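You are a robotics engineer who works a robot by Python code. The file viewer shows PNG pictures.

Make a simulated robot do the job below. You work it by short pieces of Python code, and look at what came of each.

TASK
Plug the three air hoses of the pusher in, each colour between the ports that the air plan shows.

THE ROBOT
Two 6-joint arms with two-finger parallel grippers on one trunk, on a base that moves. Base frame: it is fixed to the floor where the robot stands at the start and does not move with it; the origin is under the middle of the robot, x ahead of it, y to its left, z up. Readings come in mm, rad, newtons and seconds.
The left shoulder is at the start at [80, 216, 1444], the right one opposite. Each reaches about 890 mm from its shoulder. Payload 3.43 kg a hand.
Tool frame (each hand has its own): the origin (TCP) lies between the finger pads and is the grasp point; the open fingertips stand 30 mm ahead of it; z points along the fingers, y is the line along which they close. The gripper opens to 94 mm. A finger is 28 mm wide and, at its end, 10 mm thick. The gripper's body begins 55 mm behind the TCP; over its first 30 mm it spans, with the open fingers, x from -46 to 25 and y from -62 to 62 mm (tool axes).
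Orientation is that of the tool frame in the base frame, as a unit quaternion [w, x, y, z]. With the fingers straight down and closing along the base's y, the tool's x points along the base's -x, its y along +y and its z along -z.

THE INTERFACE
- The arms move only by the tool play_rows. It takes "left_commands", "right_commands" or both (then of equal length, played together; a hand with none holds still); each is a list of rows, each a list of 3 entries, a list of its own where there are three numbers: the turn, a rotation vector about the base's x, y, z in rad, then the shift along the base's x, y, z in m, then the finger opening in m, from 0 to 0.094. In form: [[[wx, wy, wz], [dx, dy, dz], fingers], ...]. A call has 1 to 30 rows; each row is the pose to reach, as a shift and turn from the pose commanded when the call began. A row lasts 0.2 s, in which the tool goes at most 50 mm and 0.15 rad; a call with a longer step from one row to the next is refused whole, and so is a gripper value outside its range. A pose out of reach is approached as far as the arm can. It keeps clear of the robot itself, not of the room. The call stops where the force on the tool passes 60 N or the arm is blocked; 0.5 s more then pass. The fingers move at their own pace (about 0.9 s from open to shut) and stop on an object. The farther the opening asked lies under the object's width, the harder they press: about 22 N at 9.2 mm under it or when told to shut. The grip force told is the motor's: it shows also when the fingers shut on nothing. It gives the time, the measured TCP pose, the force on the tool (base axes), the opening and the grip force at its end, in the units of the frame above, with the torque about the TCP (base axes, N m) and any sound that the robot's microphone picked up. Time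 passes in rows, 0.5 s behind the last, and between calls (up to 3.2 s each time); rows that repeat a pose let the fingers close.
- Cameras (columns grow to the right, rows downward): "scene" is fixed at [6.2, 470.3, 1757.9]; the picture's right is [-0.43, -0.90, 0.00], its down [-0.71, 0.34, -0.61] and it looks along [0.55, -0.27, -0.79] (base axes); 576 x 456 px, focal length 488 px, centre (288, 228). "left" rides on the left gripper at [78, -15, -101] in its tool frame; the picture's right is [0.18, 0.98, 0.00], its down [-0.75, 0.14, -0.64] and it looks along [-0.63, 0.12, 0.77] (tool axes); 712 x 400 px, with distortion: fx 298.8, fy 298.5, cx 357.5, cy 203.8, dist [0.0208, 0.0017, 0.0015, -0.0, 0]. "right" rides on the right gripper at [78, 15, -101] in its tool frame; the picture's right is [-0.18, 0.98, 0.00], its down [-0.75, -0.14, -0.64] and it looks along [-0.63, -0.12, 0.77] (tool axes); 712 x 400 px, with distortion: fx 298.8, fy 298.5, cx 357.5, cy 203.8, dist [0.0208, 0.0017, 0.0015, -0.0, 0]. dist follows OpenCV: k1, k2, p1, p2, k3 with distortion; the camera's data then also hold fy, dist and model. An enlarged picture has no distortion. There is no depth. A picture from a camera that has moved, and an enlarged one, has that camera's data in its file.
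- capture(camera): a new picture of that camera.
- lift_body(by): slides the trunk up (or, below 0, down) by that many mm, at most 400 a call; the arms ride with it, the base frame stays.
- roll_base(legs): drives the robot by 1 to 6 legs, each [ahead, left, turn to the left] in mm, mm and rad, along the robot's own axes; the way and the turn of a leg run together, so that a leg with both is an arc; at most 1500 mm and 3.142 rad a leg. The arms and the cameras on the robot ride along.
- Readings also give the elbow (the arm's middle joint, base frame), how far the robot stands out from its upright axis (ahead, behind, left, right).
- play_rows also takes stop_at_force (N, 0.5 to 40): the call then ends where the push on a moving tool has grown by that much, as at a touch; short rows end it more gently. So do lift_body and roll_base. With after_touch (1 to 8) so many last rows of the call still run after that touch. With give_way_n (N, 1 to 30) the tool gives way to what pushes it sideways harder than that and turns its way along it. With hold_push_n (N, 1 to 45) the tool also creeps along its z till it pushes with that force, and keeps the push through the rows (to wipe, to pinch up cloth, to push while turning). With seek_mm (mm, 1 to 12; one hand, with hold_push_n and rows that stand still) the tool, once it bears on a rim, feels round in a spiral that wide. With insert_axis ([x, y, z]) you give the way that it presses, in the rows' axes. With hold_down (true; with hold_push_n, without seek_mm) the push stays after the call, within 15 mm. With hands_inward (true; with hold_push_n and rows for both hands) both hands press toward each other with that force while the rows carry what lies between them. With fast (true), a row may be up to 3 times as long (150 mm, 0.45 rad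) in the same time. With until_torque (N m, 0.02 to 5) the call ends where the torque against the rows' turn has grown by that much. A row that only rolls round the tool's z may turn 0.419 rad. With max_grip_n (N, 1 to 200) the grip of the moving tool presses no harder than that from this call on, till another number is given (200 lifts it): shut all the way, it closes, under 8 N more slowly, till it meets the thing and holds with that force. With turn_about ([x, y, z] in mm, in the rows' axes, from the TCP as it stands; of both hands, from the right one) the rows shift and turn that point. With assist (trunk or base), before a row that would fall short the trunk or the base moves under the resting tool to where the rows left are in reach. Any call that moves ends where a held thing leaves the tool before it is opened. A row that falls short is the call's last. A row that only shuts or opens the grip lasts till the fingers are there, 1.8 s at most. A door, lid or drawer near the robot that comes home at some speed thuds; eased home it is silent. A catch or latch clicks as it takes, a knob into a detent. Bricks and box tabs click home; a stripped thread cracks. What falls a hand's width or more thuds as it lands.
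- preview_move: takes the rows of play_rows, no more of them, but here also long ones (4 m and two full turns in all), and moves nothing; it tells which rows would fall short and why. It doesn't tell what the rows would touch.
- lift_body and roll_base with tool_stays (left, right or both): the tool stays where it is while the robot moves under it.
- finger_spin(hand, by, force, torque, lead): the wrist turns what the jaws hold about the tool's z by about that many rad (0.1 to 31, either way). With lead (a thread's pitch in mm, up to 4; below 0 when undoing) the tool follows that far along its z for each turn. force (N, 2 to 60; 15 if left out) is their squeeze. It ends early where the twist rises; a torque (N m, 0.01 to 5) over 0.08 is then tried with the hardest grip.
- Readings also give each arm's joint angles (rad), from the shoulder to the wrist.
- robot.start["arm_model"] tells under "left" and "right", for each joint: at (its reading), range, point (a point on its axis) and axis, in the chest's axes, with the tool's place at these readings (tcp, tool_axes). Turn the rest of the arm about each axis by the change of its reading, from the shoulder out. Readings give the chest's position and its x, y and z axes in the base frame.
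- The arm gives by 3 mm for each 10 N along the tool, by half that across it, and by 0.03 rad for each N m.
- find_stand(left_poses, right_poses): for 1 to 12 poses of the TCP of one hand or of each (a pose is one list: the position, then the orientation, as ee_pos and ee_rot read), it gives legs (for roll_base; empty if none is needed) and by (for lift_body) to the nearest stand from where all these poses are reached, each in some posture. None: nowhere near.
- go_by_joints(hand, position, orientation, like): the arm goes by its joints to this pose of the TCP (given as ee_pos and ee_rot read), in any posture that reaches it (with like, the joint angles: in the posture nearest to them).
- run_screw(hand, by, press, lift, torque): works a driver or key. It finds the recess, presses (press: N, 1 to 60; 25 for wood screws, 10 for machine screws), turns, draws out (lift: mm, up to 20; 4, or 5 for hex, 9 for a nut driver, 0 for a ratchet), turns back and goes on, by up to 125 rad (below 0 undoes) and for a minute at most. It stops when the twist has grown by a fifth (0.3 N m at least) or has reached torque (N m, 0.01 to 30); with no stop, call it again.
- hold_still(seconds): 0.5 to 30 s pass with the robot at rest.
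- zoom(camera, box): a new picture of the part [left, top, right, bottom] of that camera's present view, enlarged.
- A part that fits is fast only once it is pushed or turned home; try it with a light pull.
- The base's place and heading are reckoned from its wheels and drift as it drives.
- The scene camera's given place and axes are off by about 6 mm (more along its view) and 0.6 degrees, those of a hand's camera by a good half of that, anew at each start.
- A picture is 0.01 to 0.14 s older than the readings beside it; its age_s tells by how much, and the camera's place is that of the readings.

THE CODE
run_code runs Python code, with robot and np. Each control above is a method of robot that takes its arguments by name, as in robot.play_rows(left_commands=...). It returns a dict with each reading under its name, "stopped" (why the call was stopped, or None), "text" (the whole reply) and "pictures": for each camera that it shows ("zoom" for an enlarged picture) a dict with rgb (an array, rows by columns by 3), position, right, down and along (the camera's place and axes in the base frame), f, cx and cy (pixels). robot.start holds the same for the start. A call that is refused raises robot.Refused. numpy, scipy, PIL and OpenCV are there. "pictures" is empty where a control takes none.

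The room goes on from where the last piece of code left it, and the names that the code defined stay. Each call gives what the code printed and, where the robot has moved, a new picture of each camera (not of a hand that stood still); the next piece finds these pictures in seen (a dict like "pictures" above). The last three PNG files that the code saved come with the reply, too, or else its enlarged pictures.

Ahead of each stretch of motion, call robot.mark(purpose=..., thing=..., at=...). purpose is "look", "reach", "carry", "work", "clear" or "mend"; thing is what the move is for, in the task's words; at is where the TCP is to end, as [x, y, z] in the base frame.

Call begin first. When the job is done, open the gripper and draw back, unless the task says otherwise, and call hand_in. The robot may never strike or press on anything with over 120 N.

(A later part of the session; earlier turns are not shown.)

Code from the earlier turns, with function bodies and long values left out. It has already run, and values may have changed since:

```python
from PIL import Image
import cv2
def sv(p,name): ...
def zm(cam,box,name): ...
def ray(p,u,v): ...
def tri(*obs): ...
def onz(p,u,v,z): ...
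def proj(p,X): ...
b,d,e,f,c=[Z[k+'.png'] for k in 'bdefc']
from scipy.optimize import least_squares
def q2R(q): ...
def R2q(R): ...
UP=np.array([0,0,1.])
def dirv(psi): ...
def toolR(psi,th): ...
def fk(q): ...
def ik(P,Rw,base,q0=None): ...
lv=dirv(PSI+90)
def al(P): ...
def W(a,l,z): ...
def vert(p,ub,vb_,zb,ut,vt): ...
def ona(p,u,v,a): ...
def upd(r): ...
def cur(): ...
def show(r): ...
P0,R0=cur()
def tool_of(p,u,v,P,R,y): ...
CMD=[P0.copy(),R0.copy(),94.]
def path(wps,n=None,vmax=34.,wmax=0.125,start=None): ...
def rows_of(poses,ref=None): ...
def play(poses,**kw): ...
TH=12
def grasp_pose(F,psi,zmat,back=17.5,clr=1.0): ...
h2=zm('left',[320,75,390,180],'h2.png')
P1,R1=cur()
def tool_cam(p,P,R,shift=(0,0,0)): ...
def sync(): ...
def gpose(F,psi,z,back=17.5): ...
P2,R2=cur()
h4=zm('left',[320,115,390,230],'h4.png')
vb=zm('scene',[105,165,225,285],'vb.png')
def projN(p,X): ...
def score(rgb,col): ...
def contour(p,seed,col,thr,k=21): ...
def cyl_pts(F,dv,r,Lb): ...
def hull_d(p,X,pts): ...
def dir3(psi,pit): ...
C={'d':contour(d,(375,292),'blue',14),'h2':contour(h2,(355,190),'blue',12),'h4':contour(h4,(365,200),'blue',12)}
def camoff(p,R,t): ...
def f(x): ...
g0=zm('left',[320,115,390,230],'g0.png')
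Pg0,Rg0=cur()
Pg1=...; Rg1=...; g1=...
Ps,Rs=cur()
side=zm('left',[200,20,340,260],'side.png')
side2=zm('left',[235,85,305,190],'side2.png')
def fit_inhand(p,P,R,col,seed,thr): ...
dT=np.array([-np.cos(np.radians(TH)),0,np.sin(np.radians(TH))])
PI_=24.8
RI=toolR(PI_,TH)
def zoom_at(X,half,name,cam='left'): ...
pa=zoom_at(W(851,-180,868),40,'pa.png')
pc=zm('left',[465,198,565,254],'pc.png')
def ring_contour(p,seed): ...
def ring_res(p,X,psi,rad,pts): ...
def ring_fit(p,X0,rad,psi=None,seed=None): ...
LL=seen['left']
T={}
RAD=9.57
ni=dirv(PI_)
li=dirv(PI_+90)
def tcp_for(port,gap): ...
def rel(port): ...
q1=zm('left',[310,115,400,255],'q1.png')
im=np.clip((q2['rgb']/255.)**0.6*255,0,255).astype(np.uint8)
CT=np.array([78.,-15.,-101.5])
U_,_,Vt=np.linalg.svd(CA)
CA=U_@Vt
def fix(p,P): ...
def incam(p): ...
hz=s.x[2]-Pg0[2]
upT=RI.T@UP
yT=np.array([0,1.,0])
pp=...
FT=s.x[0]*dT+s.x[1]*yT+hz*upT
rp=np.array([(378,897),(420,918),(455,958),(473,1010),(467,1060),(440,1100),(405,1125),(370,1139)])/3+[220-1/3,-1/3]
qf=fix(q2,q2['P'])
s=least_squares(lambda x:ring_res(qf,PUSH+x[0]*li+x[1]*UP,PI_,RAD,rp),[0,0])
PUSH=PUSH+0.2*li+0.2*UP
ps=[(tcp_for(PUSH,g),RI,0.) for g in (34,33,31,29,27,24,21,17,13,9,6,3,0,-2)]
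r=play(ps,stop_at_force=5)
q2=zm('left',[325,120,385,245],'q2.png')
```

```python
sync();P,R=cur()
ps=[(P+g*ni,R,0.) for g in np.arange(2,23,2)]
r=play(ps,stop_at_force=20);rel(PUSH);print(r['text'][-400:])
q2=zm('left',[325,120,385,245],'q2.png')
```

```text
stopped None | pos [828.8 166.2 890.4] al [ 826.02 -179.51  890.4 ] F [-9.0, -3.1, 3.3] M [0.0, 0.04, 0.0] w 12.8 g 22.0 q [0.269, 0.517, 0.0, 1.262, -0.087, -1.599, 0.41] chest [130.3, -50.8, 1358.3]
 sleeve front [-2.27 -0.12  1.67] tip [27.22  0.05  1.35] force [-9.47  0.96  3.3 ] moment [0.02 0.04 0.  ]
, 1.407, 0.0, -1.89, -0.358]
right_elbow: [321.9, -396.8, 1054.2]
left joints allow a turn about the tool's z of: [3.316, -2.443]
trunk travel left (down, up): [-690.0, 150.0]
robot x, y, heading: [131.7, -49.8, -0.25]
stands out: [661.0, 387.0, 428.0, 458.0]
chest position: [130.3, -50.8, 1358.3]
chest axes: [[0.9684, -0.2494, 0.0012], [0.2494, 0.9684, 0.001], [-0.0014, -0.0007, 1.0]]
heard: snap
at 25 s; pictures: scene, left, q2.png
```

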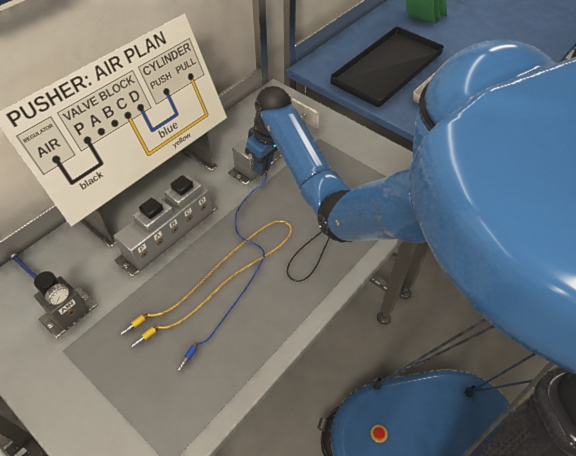

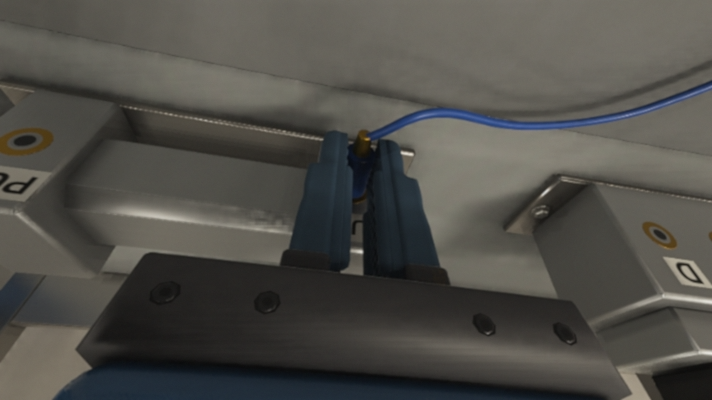

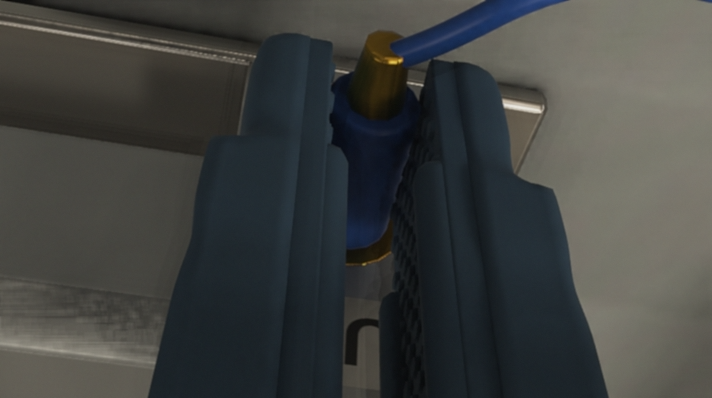

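```python
P,R=CMD[0].copy(),CMD[1]
r=play([(P+g*ni,R,0.) for g in (2,4,4)]);rel(PUSH);print('heard' in r['text'] and r['text'][-60:])
q2=zm('left',[325,120,385,245],'q2.png')
P=CMD[0].copy()
r=play([(P-g*ni,R,0.) for g in (5,10,13,15,15)]);rel(PUSH);print('heard' in r['text'] and r['text'][-60:])
q3=zm('left',[325,120,385,245],'q3.png')
```

```text
stopped None | pos [829.4 165.6 890.3] al [ 826.33 -180.3   890.3 ] F [-15.4, -5.2, 2.7] M [-0.01, 0.18, 0.0] w 12.8 g 22.3 q [0.272, 0.525, 0.0, 1.246, -0.084, -1.599, 0.407] chest [130.0, -51.7, 1358.1]
 sleeve front [-2.07 -0.94  1.49] tip [27.43 -0.84  1.05] force [-16.16   1.74   2.7 ] moment [0.07 0.17 0.  ]
False
stopped None | pos [828.9 165.6 889.7] al [ 825.87 -180.1   889.7 ] F [10.1, 5.1, 2.1] M [0.14, -0.23, -0.04] w 12.8 g 22.3 q [0.265, 0.492, 0.0, 1.302, -0.094, -1.592, 0.414] chest [133.8, -49.1, 1359.6]
 sleeve front [-1.93 -0.78  1.46] tip [27.56 -0.61  1.85] force [11.31  0.39  2.1 ] moment [ 0.03 -0.27 -0.04]
False
at 27 s; pictures: scene, q2.png, q3.png
```

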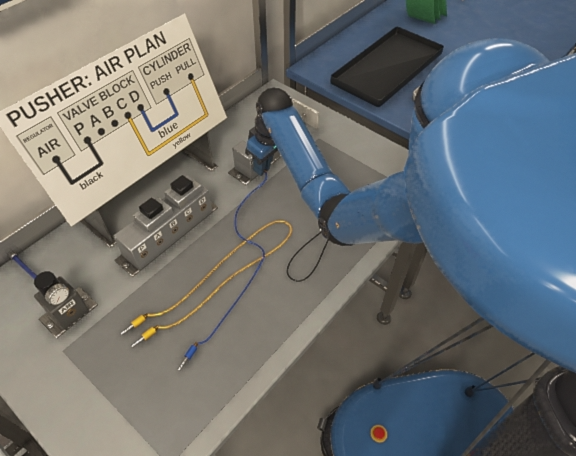

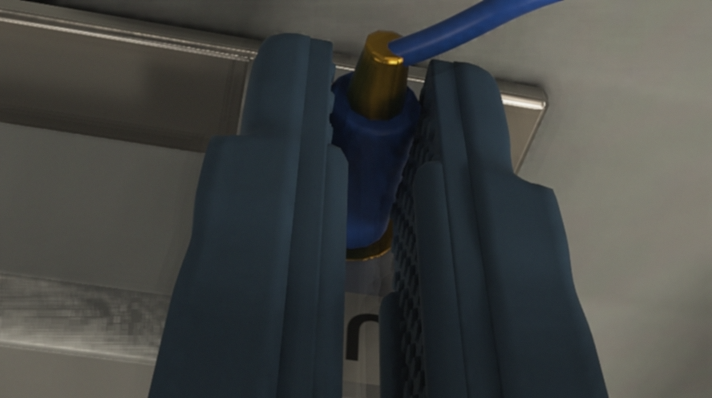

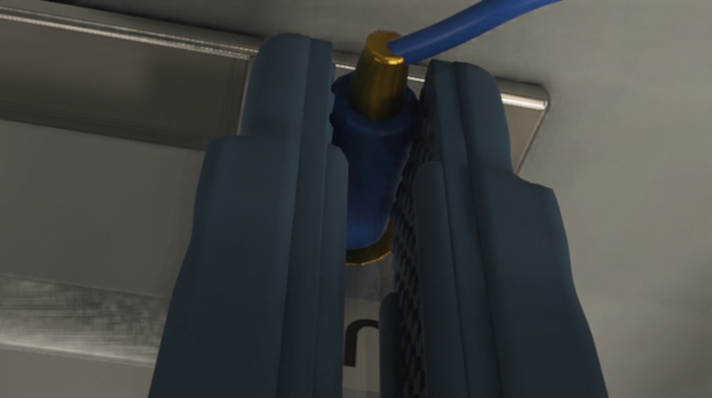

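```python
Cb=contour(d,(318,152),'blue',14);pf=fix(d,P0)
s=least_squares(lambda x:hull_d(pf,cyl_pts(x[:3],dir3(x[3],0),7.,x[4]),Cb),[443,494,834,127,25.5],loss='cauchy',f_scale=0.7);print(s.x)
Fb,psib=s.x[:3],s.x[3]
FWD=20.5
def grasp_xy(F,psi,z):
    P=np.array([F[0],F[1],z])-FWD*dirv(psi)+0.4*dirv(psi+90);return P,toolR(psi,TH)
def release(rel_mm):
    P,R=CMD[0]+rel_mm*ni,CMD[1]
    robot.mark(purpose='clear',thing='plugged hose end',at=[float(x) for x in P+35*UP])
    r=play([(P,R,0.),(P,R,26.),(P,R,26.)]);return r
r=release(6.0)
Pr=CMD[0].copy()
H,RG=grasp_xy(Fb,psib,895)
ps=path([(Pr+30*UP,RI,26.),(W(745,-60,925),toolR(50,TH),26.),(W(650,170,915),toolR(105,TH),26.),(H,RG,26.)])
print(len(ps),robot.preview_move(left_commands=rows_of(ps))['text'])
for p_ in ps: print(al(p_[0]).round(),end=' ')
q3=zm('left',[310,115,400,255],'q3.png')
```

```text
[442.92 492.93 834.75 127.57  25.99]
stopped None | pos [829.6 165.3 890.1] al [ 826.39 -180.65  890.1 ] F [0.2, -0.3, -0.3] M [0.0, 0.0, -0.02] w 25.6 g 0.1 q [0.265, 0.51, 0.0, 1.272, -0.089, -1.593, 0.414] chest [133.0, -50.4, 1358.2]
19 every row is in reach
[ 827. -179.  904.] [ 827. -179.  921.] [ 819. -168.  923.] [ 799. -141.  924.] [ 775. -108.  925.] [753. -74. 925.] [737. -46. 925.] [724. -18. 925.] [712.  10. 924.] [701.  39. 923.] [690.  68. 922.] [680.  97. 920.] [669. 125. 918.] [658. 153. 916.] [646. 179. 914.] [633. 205. 909.] [621. 230. 902.] [612. 246. 897.] [608. 254. 895.]
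at 28 s; pictures: scene, left, q3.png
```

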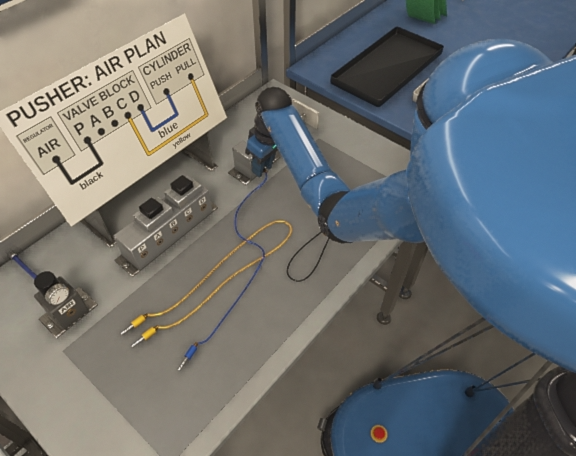

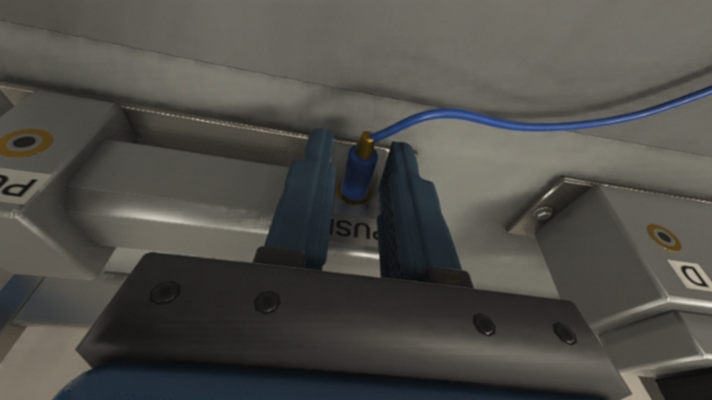

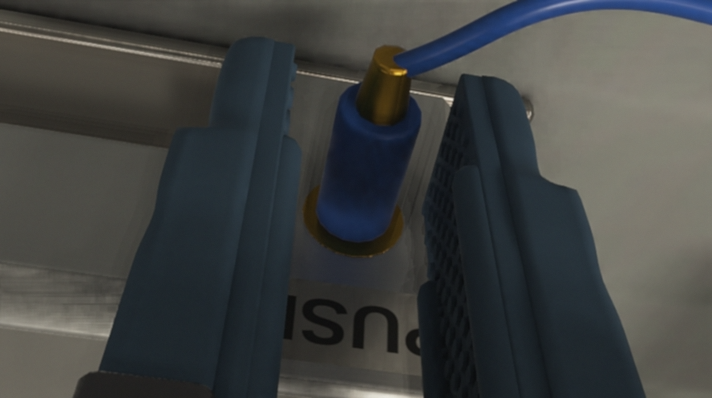

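```python
ps=path([(Pr+32*UP-4*ni,RI,26.),(W(745,-60,925),toolR(50,TH),26.),(W(650,170,915),toolR(105,TH),26.),(H,RG,26.)])
robot.mark(purpose='reach',thing='blue hose, second plug',at=[float(H[0]),float(H[1]),855.])
r=play(ps);sync()
def look_plug(F,psi,col,thr,name,half=50):
    P,R=cur()
    z=zoom_at(np.array(F)-5*dirv(psi),half,name);pf=fix(z,P)
    seed=projN(pf,[np.array(F)-13*dirv(psi)])[0];print('seed',seed)
    return z,pf,seed
def fit_plug(pf,pts,F,psi,name,zfix=None):
    if zfix is None:
        s=least_squares(lambda x:hull_d(pf,cyl_pts(x[:3],dir3(x[3],0),7.,x[4]),pts),np.r_[F,psi,25.5],loss='cauchy',f_scale=0.7);x=s.x
    else:
        s=least_squares(lambda x:hull_d(pf,cyl_pts(np.r_[x[:2],zfix],dir3(x[2],0),x[4],x[3]),pts),np.r_[F[:2],psi,25.5,7],loss='cauchy',f_scale=0.7);x=np.r_[s.x[:2],zfix,s.x[2:]]
    im=pf['rgb'].copy()
    for q in pts: cv2.circle(im,tuple(np.round(q).astype(int)),0,(0,255,0),-1)
    for q in projN(pf,np.r_[cyl_pts(x[:3],dirv(x[3]),7 if zfix is None else x[5],x[4]),cyl_pts(x[:3]+28*dirv(x[3]),dirv(x[3]),2.8,0.1)]): cv2.circle(im,tuple(np.round(q).astype(int)),0,(255,0,0),-1)
    Image.fromarray(im).save(name);print('fit',x,'med res',np.median(abs(s.fun)));return x
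z,pf,seed=look_plug(Fb,psib,'blue',12,'lp.png')
x=fit_plug(pf,contour(pf,seed,'blue',12),Fb,psib,'lpo.png')
```

```text
stopped None | pos [453.5 474.8 895.3] al [605.66 253.53 895.3 ] F [-0.1, 0.3, -0.1] M [0.01, 0.03, -0.01] w 25.6 g 0.0 q [1.208, 0.082, 0.0, 1.909, -0.206, -1.925, 1.192] chest [133.1, -50.3, 1358.2]
seed [374.58 152.3 ]
fit [444.51 492.82 834.75 127.96  25.25] med res 0.23492537938557234
at 32 s; pictures: scene, left, lp.png, lpo.png
```

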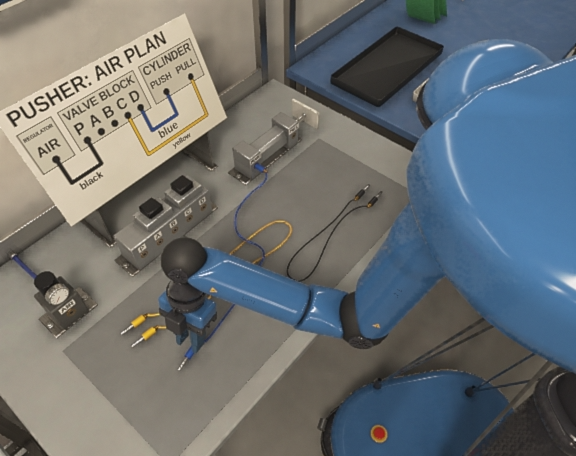

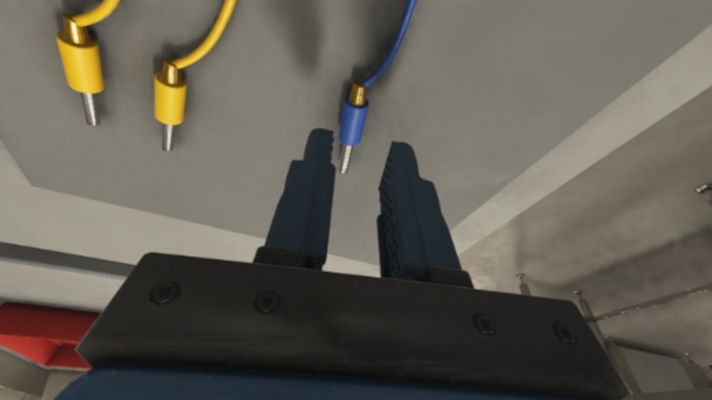

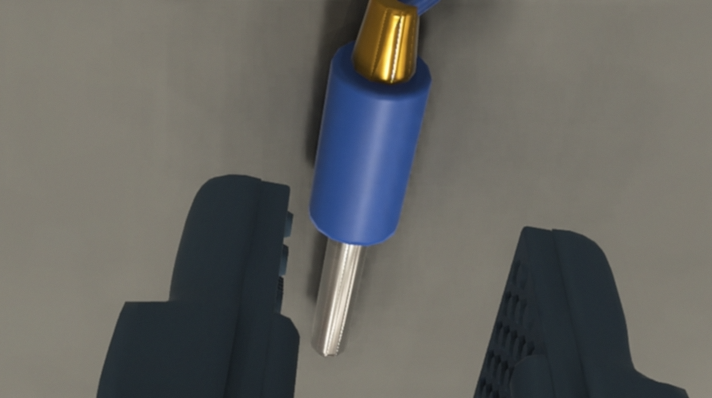

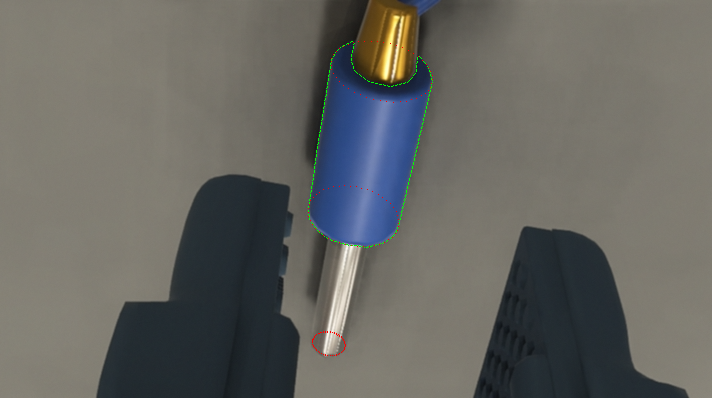

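```python
x=fit_plug(pf,contour(pf,seed,'blue',12),Fb,psib,'lpo.png',zfix=833.8)
yv=fix(zm('left',[30,5,230,160],'yv.png'),cur()[0])
G,RG=grasp_xy(x[:3],x[3],855.2)
r=play(path([(G,RG,24.)],n=5))
pre=fix(zm('left',[320,115,390,230],'pre.png'),cur()[0])
xp=fit_plug(pre,contour(pre,projN(pre,[x[:3]-13*dirv(x[3])])[0],'blue',12),x[:3],x[3],'preo.png',zfix=833.8)
P,R=cur();print('fwd,lat',(xp[:3]-P)@dirv(x[3]),(xp[:3]-P)@dirv(x[3]+90),P[2])
```

```text
fit [443.99 493.38 833.8  127.96  25.42   7.05] med res 0.234925457792599
stopped None | pos [455.8 476.2 854.2] al [608.32 253.89 854.2 ] F [-0.9, -1.3, 4.5] M [-0.06, 0.05, -0.01] w 24.0 g 0.8 q [1.203, 0.061, 0.0, 1.801, -0.201, -1.794, 1.223] chest [132.7, -50.9, 1358.3]
fit [443.85 492.31 833.8  128.06  25.22   7.03] med res 0.36673252800741807
fwd,lat 20.050085837399006 -0.4843833198435023 854.2
at 34 s; pictures: scene, left, yv.png, pre.png, preo.png
```

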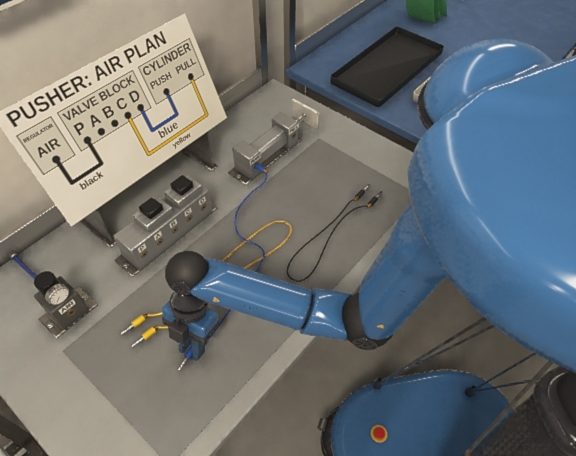

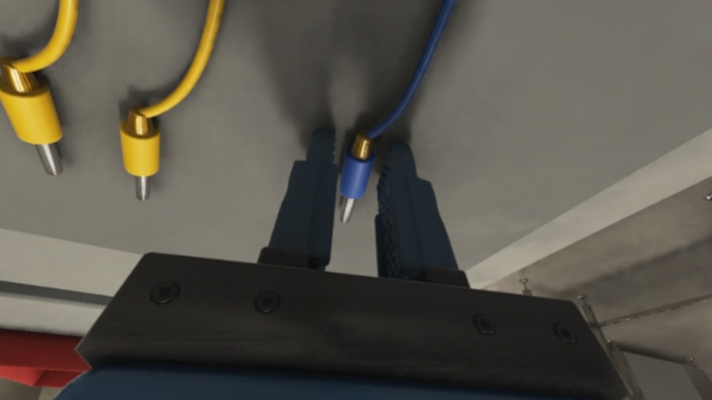

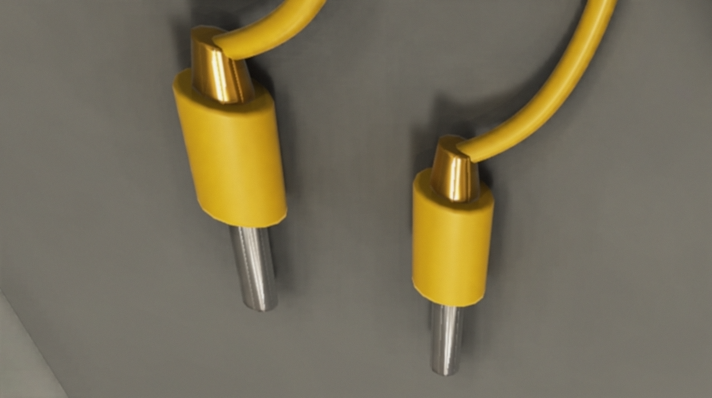

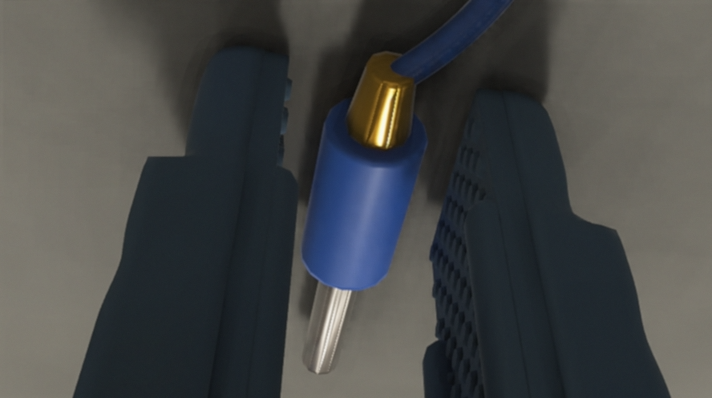

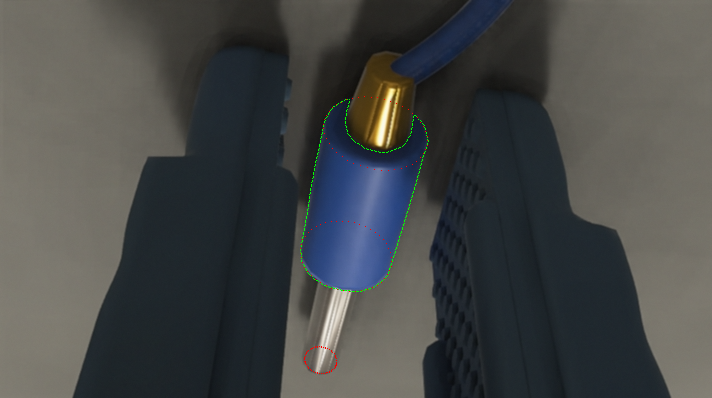

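```python
G=CMD[0]+1.8*UP-0.4*dirv(x[3]);RG=CMD[1]
r=play([(G,RG,20.),(G,RG,0.),(G,RG,0.)]);zg=r['left_ee_pos'][2]
def setFT(zg,fwd=22.0):
    global FT;FT=fwd*dT-(22.8+zg-854.8)*upT
setFT(zg)
g0=zm('left',[325,120,385,245],'g0.png')
assert 11<r['left_width']<15
port=T['Dr'].copy()
robot.mark(purpose='carry',thing='blue hose, second plug, to port D',at=[float(v) for v in tcp_for(port,38)])
sync()
ps=path([(G+40*UP+W(10,-10,0),toolR(122,TH),0.),(W(700,90,905),toolR(60,TH),0.),(tcp_for(port,52)+6*UP+8*li,RI,0.),(tcp_for(port,38),RI,0.)])
pv=robot.preview_move(left_commands=rows_of(ps))['text'];print(len(ps),pv)
assert 'every row' in pv
r=play(ps);rel(port)
def check(port,name='q2.png'):
    q=zm('left',[325,120,385,245],name);qf=fix(q,cur()[0]);im=np.clip((q['rgb']/255.)**0.7*255,0,255).astype(np.uint8)
    im=np.array(Image.fromarray(im[:,220:500]).resize((840,1194),Image.BICUBIC))
    t=np.linspace(0,2*np.pi,60)
    for rr in (RAD,3.75):
        for u in projN(qf,port+rr*(np.cos(t)[:,None]*li+np.sin(t)[:,None]*UP)): cv2.circle(im,tuple(np.round((u-[220,0])*3+1).astype(int)),1,(255,0,0),-1)
    for u in projN(incam(q),cyl_pts(FT,dT,7,25.4)): cv2.circle(im,tuple(np.round((u-[220,0])*3+1).astype(int)),1,(0,255,0),-1)
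    Image.fromarray(im).save('chk.png');return qf
qf=check(port)
```

```text
stopped None | pos [456.2 476.4 853.3] al [608.77 253.92 853.3 ] F [0.3, -0.9, 0.3] M [-0.02, 0.02, 0.0] w 12.9 g 22.5 q [1.203, 0.063, 0.0, 1.803, -0.202, -1.799, 1.232] chest [133.0, -50.5, 1358.2]
19 every row is in reach
stopped stopped in row 7 (left hand): the held thing left the tool; the commanded pose is now the measured one | pos [505.  445.1 904.8] al [640.96 205.7  904.8 ] F [0.4, 0.4, 1.3] M [0.0, -0.01, 0.01] w 0.0 g 17.1 q [1.061, 0.072, 0.0, 1.955, -0.182, -1.901, 0.901] chest [132.8, -49.9, 1358.2]
 sleeve front [-193.91  223.37   15.68] tip [-187.38  252.14   15.73] force [0.53 0.2  1.3 ] moment [-0.   -0.01  0.01]
at 37 s; pictures: scene, left, g0.png, q2.png, chk.png
```

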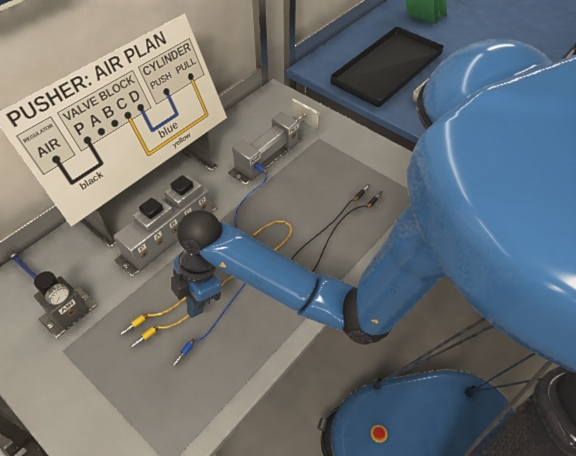

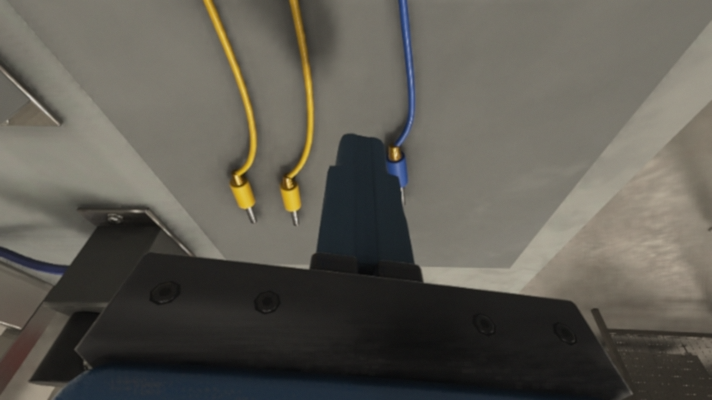

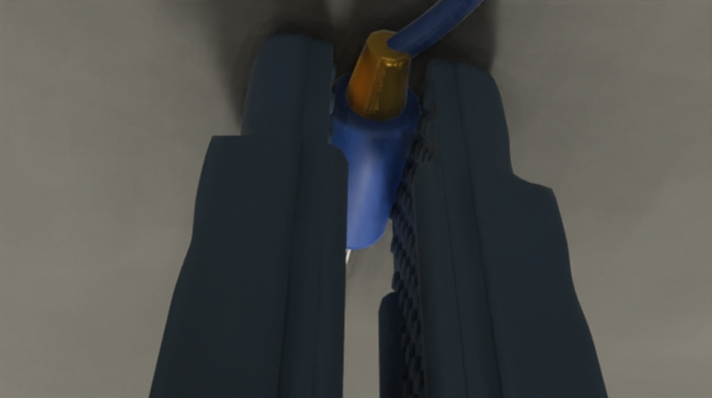

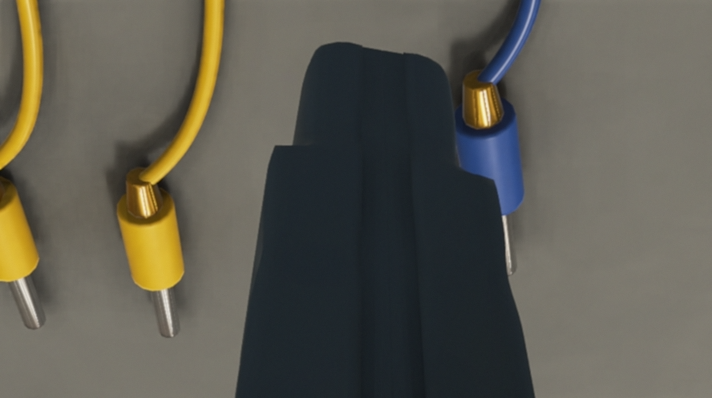

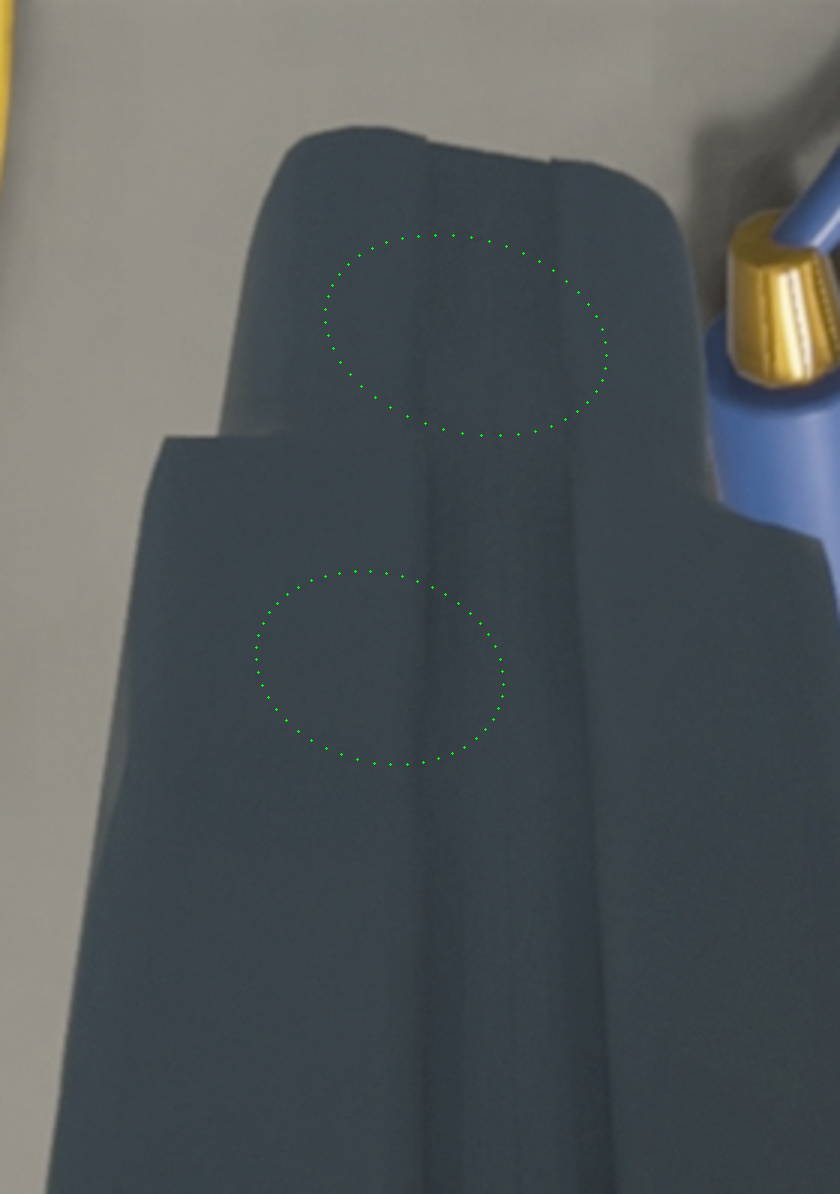

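```python
A_=onz(qf,481,80,833.8);B_=onz(qf,511,268,833.8);dv=(B_-A_)/np.linalg.norm(B_-A_);psib=np.degrees(np.arctan2(dv[1],dv[0]));print(A_,B_,np.linalg.norm(B_-A_),psib)
Fb=A_+36*dv
# clearance over the valve buttons, from the side view and the front view
sf=fix(side,Ps)
def onl(p,u,v,l):
    o,d_=ray(p,u,v);return o+d_*(l-o@lv)/(d_@lv)
print('button corner',tri((sf,217,352),(fix(LL,pa['P']),641,352)), al(tri((sf,217,352),(fix(LL,pa['P']),641,352))[0]))
for l in (5,12,20): print(l,al(onl(sf,217,352,l)),al(onl(sf,60,337,l)))
def set_tilt(th):
    global TH,RI,dT,upT,FWD
    TH=th;RI=toolR(PI_,TH);dT=RI.T@ni;upT=RI.T@UP
    FWD=11.1*np.cos(np.radians(th))+22.5*np.sin(np.radians(th))+4.3
set_tilt(4);print(FWD)
H,RG=grasp_xy(Fb,psib,885)
robot.mark(purpose='mend',thing='blue hose, second plug, that slipped',at=[float(H[0]),float(H[1]),853.])
ps=path([(H,RG,26.)],n=8);ps=[(p_,R_,26.) for p_,R_,w_ in ps]
pv=robot.preview_move(left_commands=rows_of(ps))['text'];print(pv)
assert 'every row' in pv
r=play(ps);sync()
z,pf,seed=look_plug(Fb,psib,'blue',12,'lp.png',half=55)
x=fit_plug(pf,contour(pf,seed,'blue',12),Fb,psib,'lpo.png')
```

```text
[472.89 467.39 833.8 ] [436.34 520.11 833.8 ] 64.14801242229565 124.73409678539947
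button corner (array([767.15, 436.03, 926.44]), [25.8, 25.8]) [877.55  92.44 926.44]
5 [858.48   5.   952.61] [891.95   5.   953.47]
12 [861.78  12.   948.67] [897.42  12.   949.58]
20 [865.56  20.   944.16] [903.67  20.   945.14]
16.942481617126866
every row is in reach
stopped None | pos [463.4 482.2 885.8] al [617.69 256.35 885.8 ] F [-0.2, 0.3, 0.1] M [0.01, -0.01, 0.0] w 25.8 g 0.0 q [1.265, 0.131, 0.0, 1.829, -0.066, -1.932, 1.14] chest [133.0, -50.3, 1358.2]
seed [359.29 159.75]
fit [455.88 497.19 835.5  124.11  25.26] med res 0.24742012993354479
at 39 s; pictures: scene, left, lp.png, lpo.png
```

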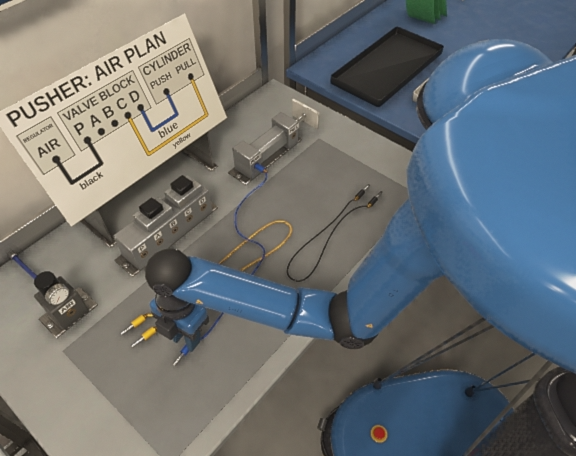

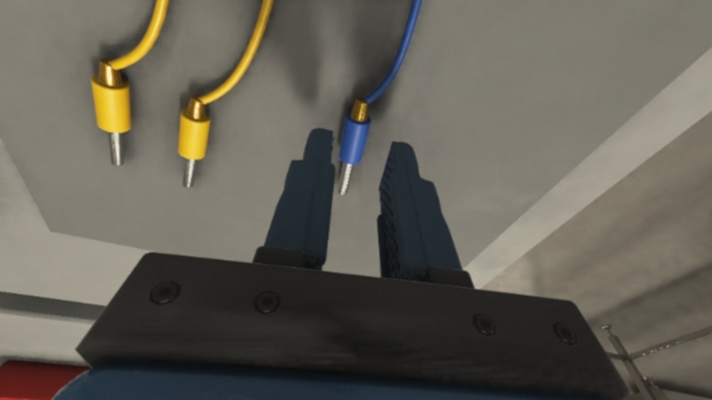

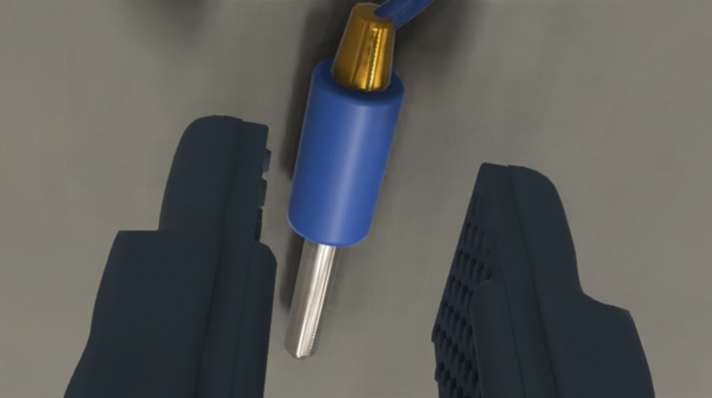

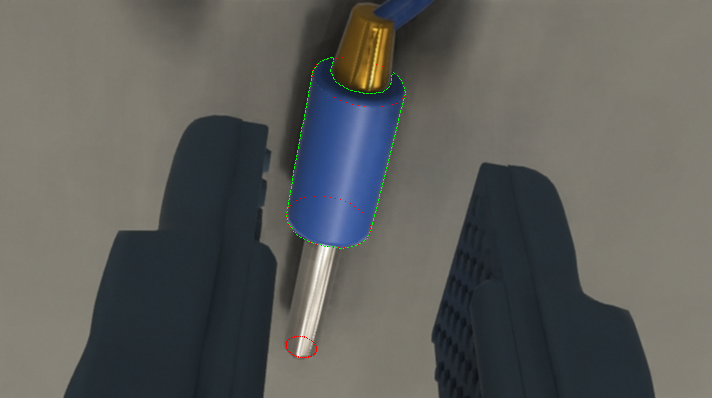

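```python
def shifted(p,u,v,X):
    o,d_=ray(p,u,v);c=dict(p);c['position']=p['position']+((X-o)-((X-o)@d_)*d_);return c
vs=shifted(vb,434,160,T['Dr'])
ss=shifted(sf,352,150,T['Dr'])
for n,a_,b_ in [('button front right top',(394,67),(214,354)),('button back right top',(356,39),(60,338)),('plate front right top',(428,80),(251,257)),('block front right top',(455,98),(303,163))]:
    X,e_=tri((vs,*a_),(ss,*b_));print(n,al(X)-al(T['Dr']),e_)
zm('scene',[135,265,225,365],'gr.png')
zm('scene',[160,165,215,215],'bt.png')
zm('scene',[25,260,100,335],'rg2.png')
```

```text
button front right top [14.41  5.27 81.18] [1.9, 1.9]
button back right top [48.4   4.51 82.01] [2.2, 2.2]
plate front right top [  7.77 -11.23  61.75] [2.8, 2.8]
block front right top [  0.83 -23.68  38.87] [1.8, 1.8]
at 39 s; pictures: gr.png, bt.png, rg2.png
```

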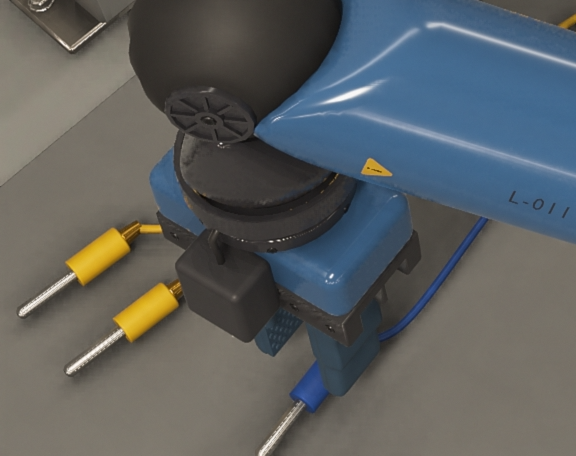

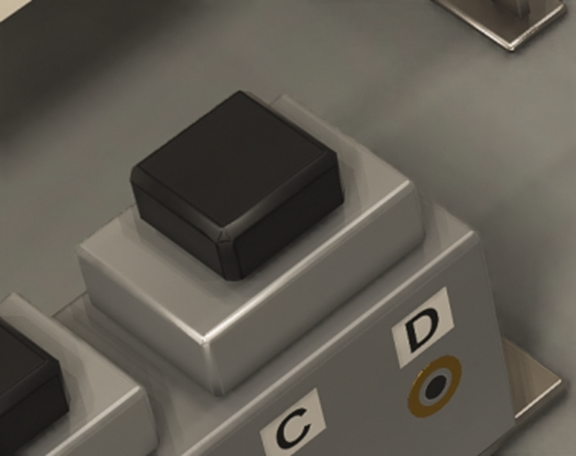

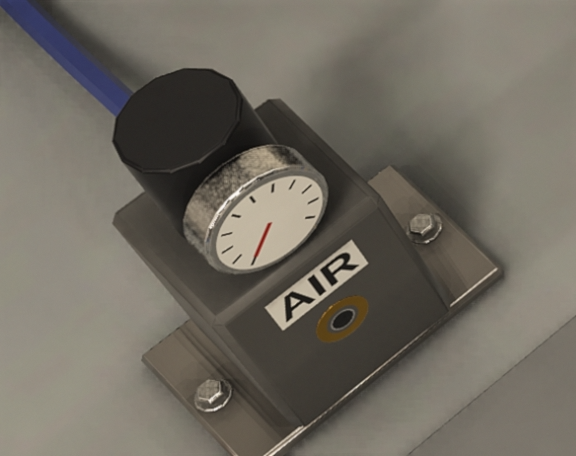

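```python
set_tilt(11);print(FWD)
x=fit_plug(pf,contour(pf,seed,'blue',12),Fb,psib,'lpo.png',zfix=834.3)
G,RG=grasp_xy(x[:3],x[3],856)
r=play(path([(G,RG,24.)],n=5))
if r['left_force'][2]<1.2:
    r=play([(G-k*UP,RG,24.) for k in (1,2,3,4)],stop_at_force=1.5)
pre=fix(zm('left',[320,115,390,230],'pre.png'),cur()[0])
xp=fit_plug(pre,contour(pre,projN(pre,[x[:3]-13*dirv(x[3])])[0],'blue',12),x[:3],x[3],'preo.png')
P,R=cur();print('fwd,lat,h',(xp[:3]-P)@dirv(x[3]),(xp[:3]-P)@dirv(x[3]+90),xp[2]-P[2])
```

```text
19.489264132241328
fit [455.32 497.82 834.3  124.11  25.47   7.06] med res 0.2474201143859034
stopped None | pos [465.4 481.3 855.3] al [619.16 254.72 855.3 ] F [0.2, -0.2, -0.2] M [-0.03, 0.01, -0.01] w 24.0 g 0.0 q [1.194, 0.084, 0.0, 1.78, -0.188, -1.794, 1.178] chest [133.1, -50.4, 1358.2]
stopped stopped in row 4 (left hand): the force on the tool changed by as much as was asked; the commanded pose now lies on the row's line, as far along as the tool got | pos [465.3 482.6 853.3] al [619.59 255.95 853.3 ] F [-1.1, -0.5, 1.0] M [-0.02, 0.02, -0.02] w 23.9 g 0.0 q [1.197, 0.086, 0.0, 1.773, -0.187, -1.789, 1.176] chest [133.0, -50.5, 1358.2]
fit [455.28 498.28 833.03 124.13  25.43] med res 0.3152695138439867
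fwd,lat,h 18.59809363552716 -0.4954338846447511 -20.272953524029617
at 41 s; pictures: scene, left, lpo.png, pre.png, preo.png
```

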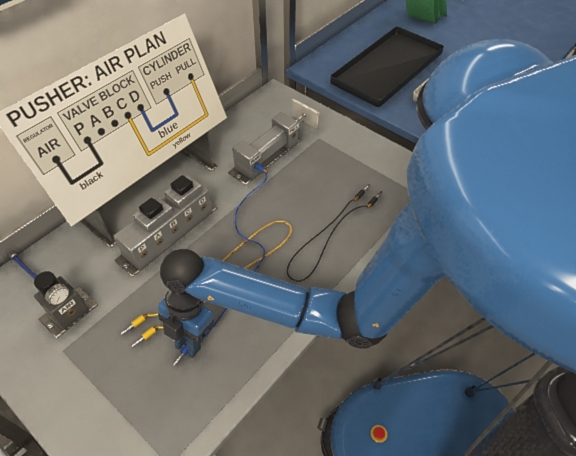

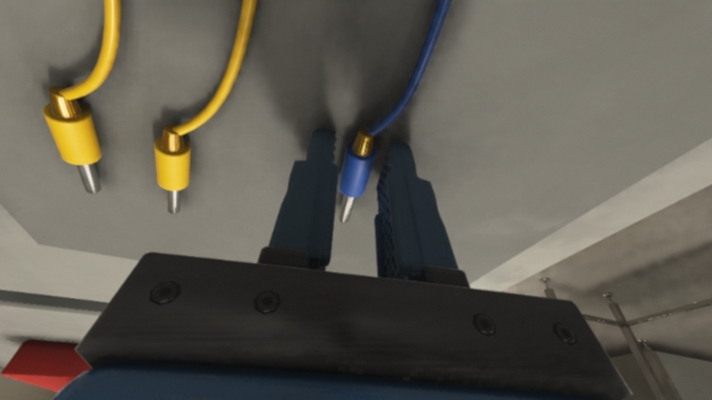

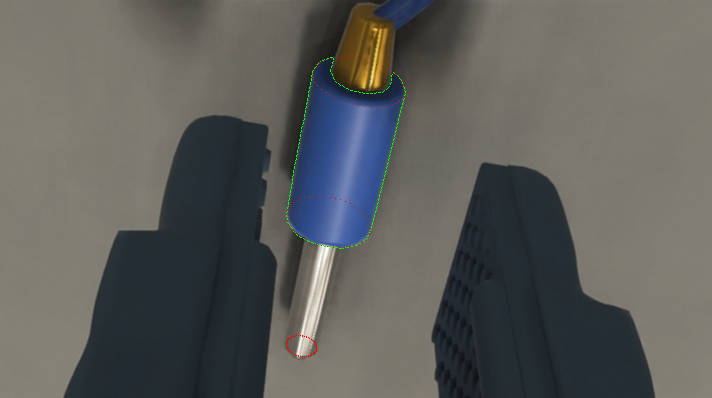

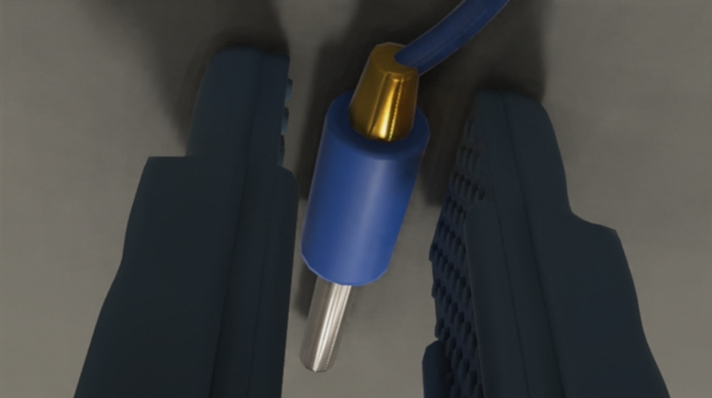

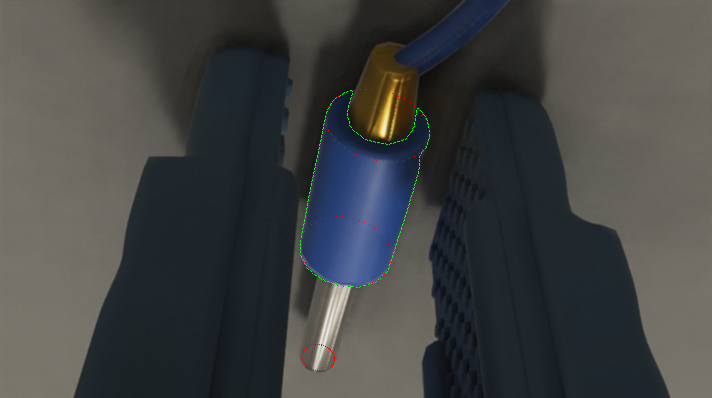

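```python
sync();G,RG=cur()
r=play([(G,RG,18.),(G,RG,0.),(G,RG,0.)])
g0=zm('left',[325,120,385,245],'g0.png')
r=play(path([(G+45*UP,RG,0.)],n=5))
g1=zm('left',[325,120,385,245],'g1.png')
```

```text
stopped None | pos [465.4 482.6 853.4] al [619.68 255.91 853.4 ] F [-0.8, 0.3, 1.6] M [0.05, 0.04, 0.0] w 12.7 g 21.9 q [1.197, 0.086, 0.0, 1.773, -0.188, -1.789, 1.176] chest [132.9, -50.4, 1358.2]
stopped None | pos [465.1 482.2 897.2] al [619.25 255.67 897.2 ] F [-1.2, -0.6, -0.2] M [-0.02, 0.02, -0.02] w 12.7 g 21.8 q [1.197, 0.113, 0.0, 1.883, -0.195, -1.922, 1.148] chest [133.0, -50.4, 1358.2]
at 44 s; pictures: scene, left, g0.png, g1.png
```

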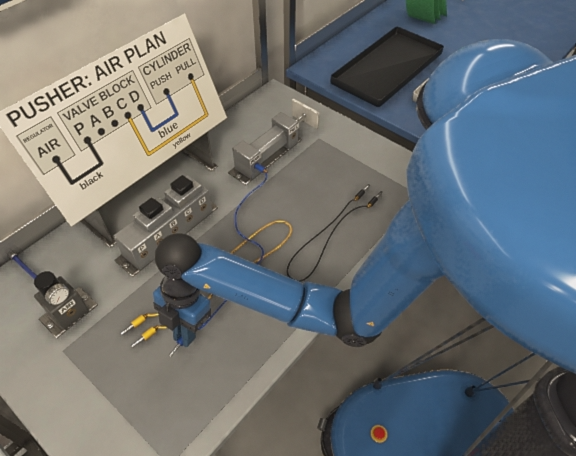

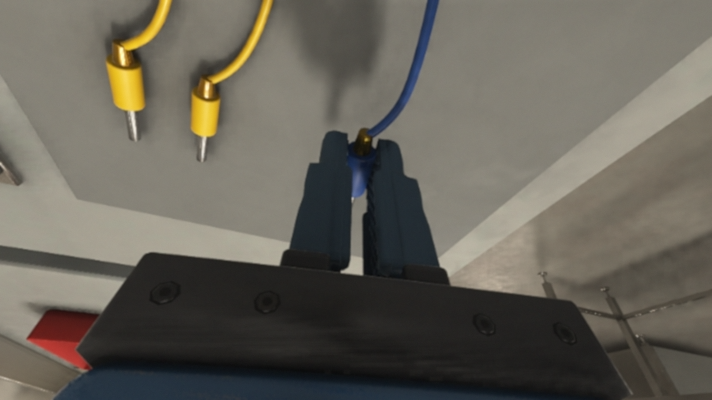

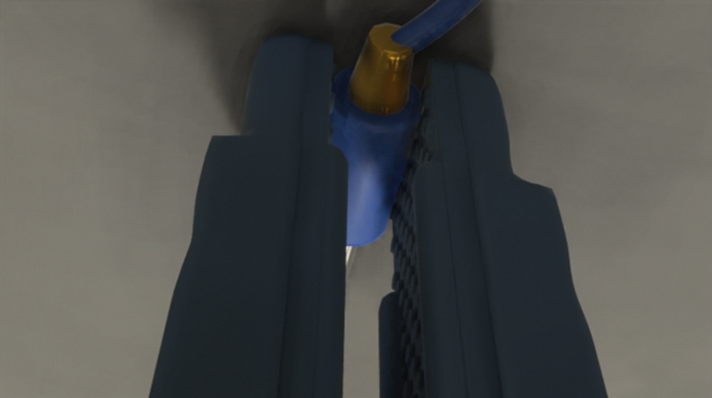

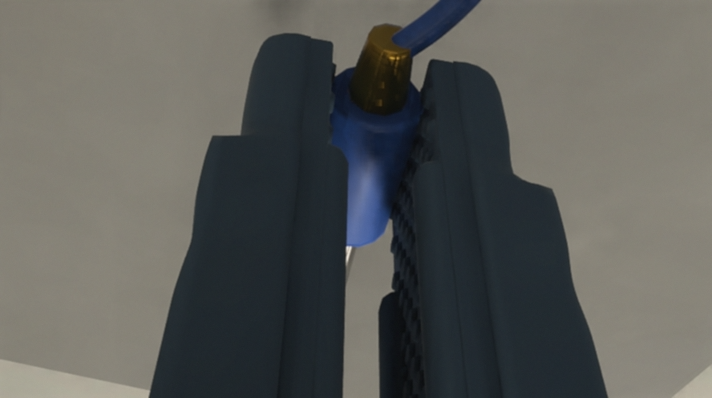

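```python
FT=20.3*dT-22.1*upT
robot.mark(purpose='carry',thing='blue hose, second plug, to port D',at=[float(v) for v in tcp_for(port,38)])
sync()
ps=path([(W(705,105,905),toolR(62,TH),0.),(tcp_for(port,52)+5*UP+6*li,RI,0.),(tcp_for(port,38),RI,0.)],vmax=28,wmax=0.11)
pv=robot.preview_move(left_commands=rows_of(ps))['text'];print(len(ps),pv)
assert 'every row' in pv
r=play(ps);rel(port)
qf=check(port)
```

```text
20 every row is in reach
stopped None | pos [717.8 320.4 891.1] al [786.04   6.23 891.1 ] F [-0.2, -0.4, 0.5] M [0.05, -0.01, -0.01] w 12.7 g 22.0 q [0.63, 0.29, 0.0, 1.623, -0.009, -1.723, 0.056] chest [133.2, -50.4, 1358.2]
 sleeve front [-37.69  -0.54   1.08] tip [-8.19 -0.47  0.98] force [-0.35 -0.28  0.5 ] moment [ 0.04 -0.03 -0.01]
at 48 s; pictures: scene, left, q2.png, chk.png
```

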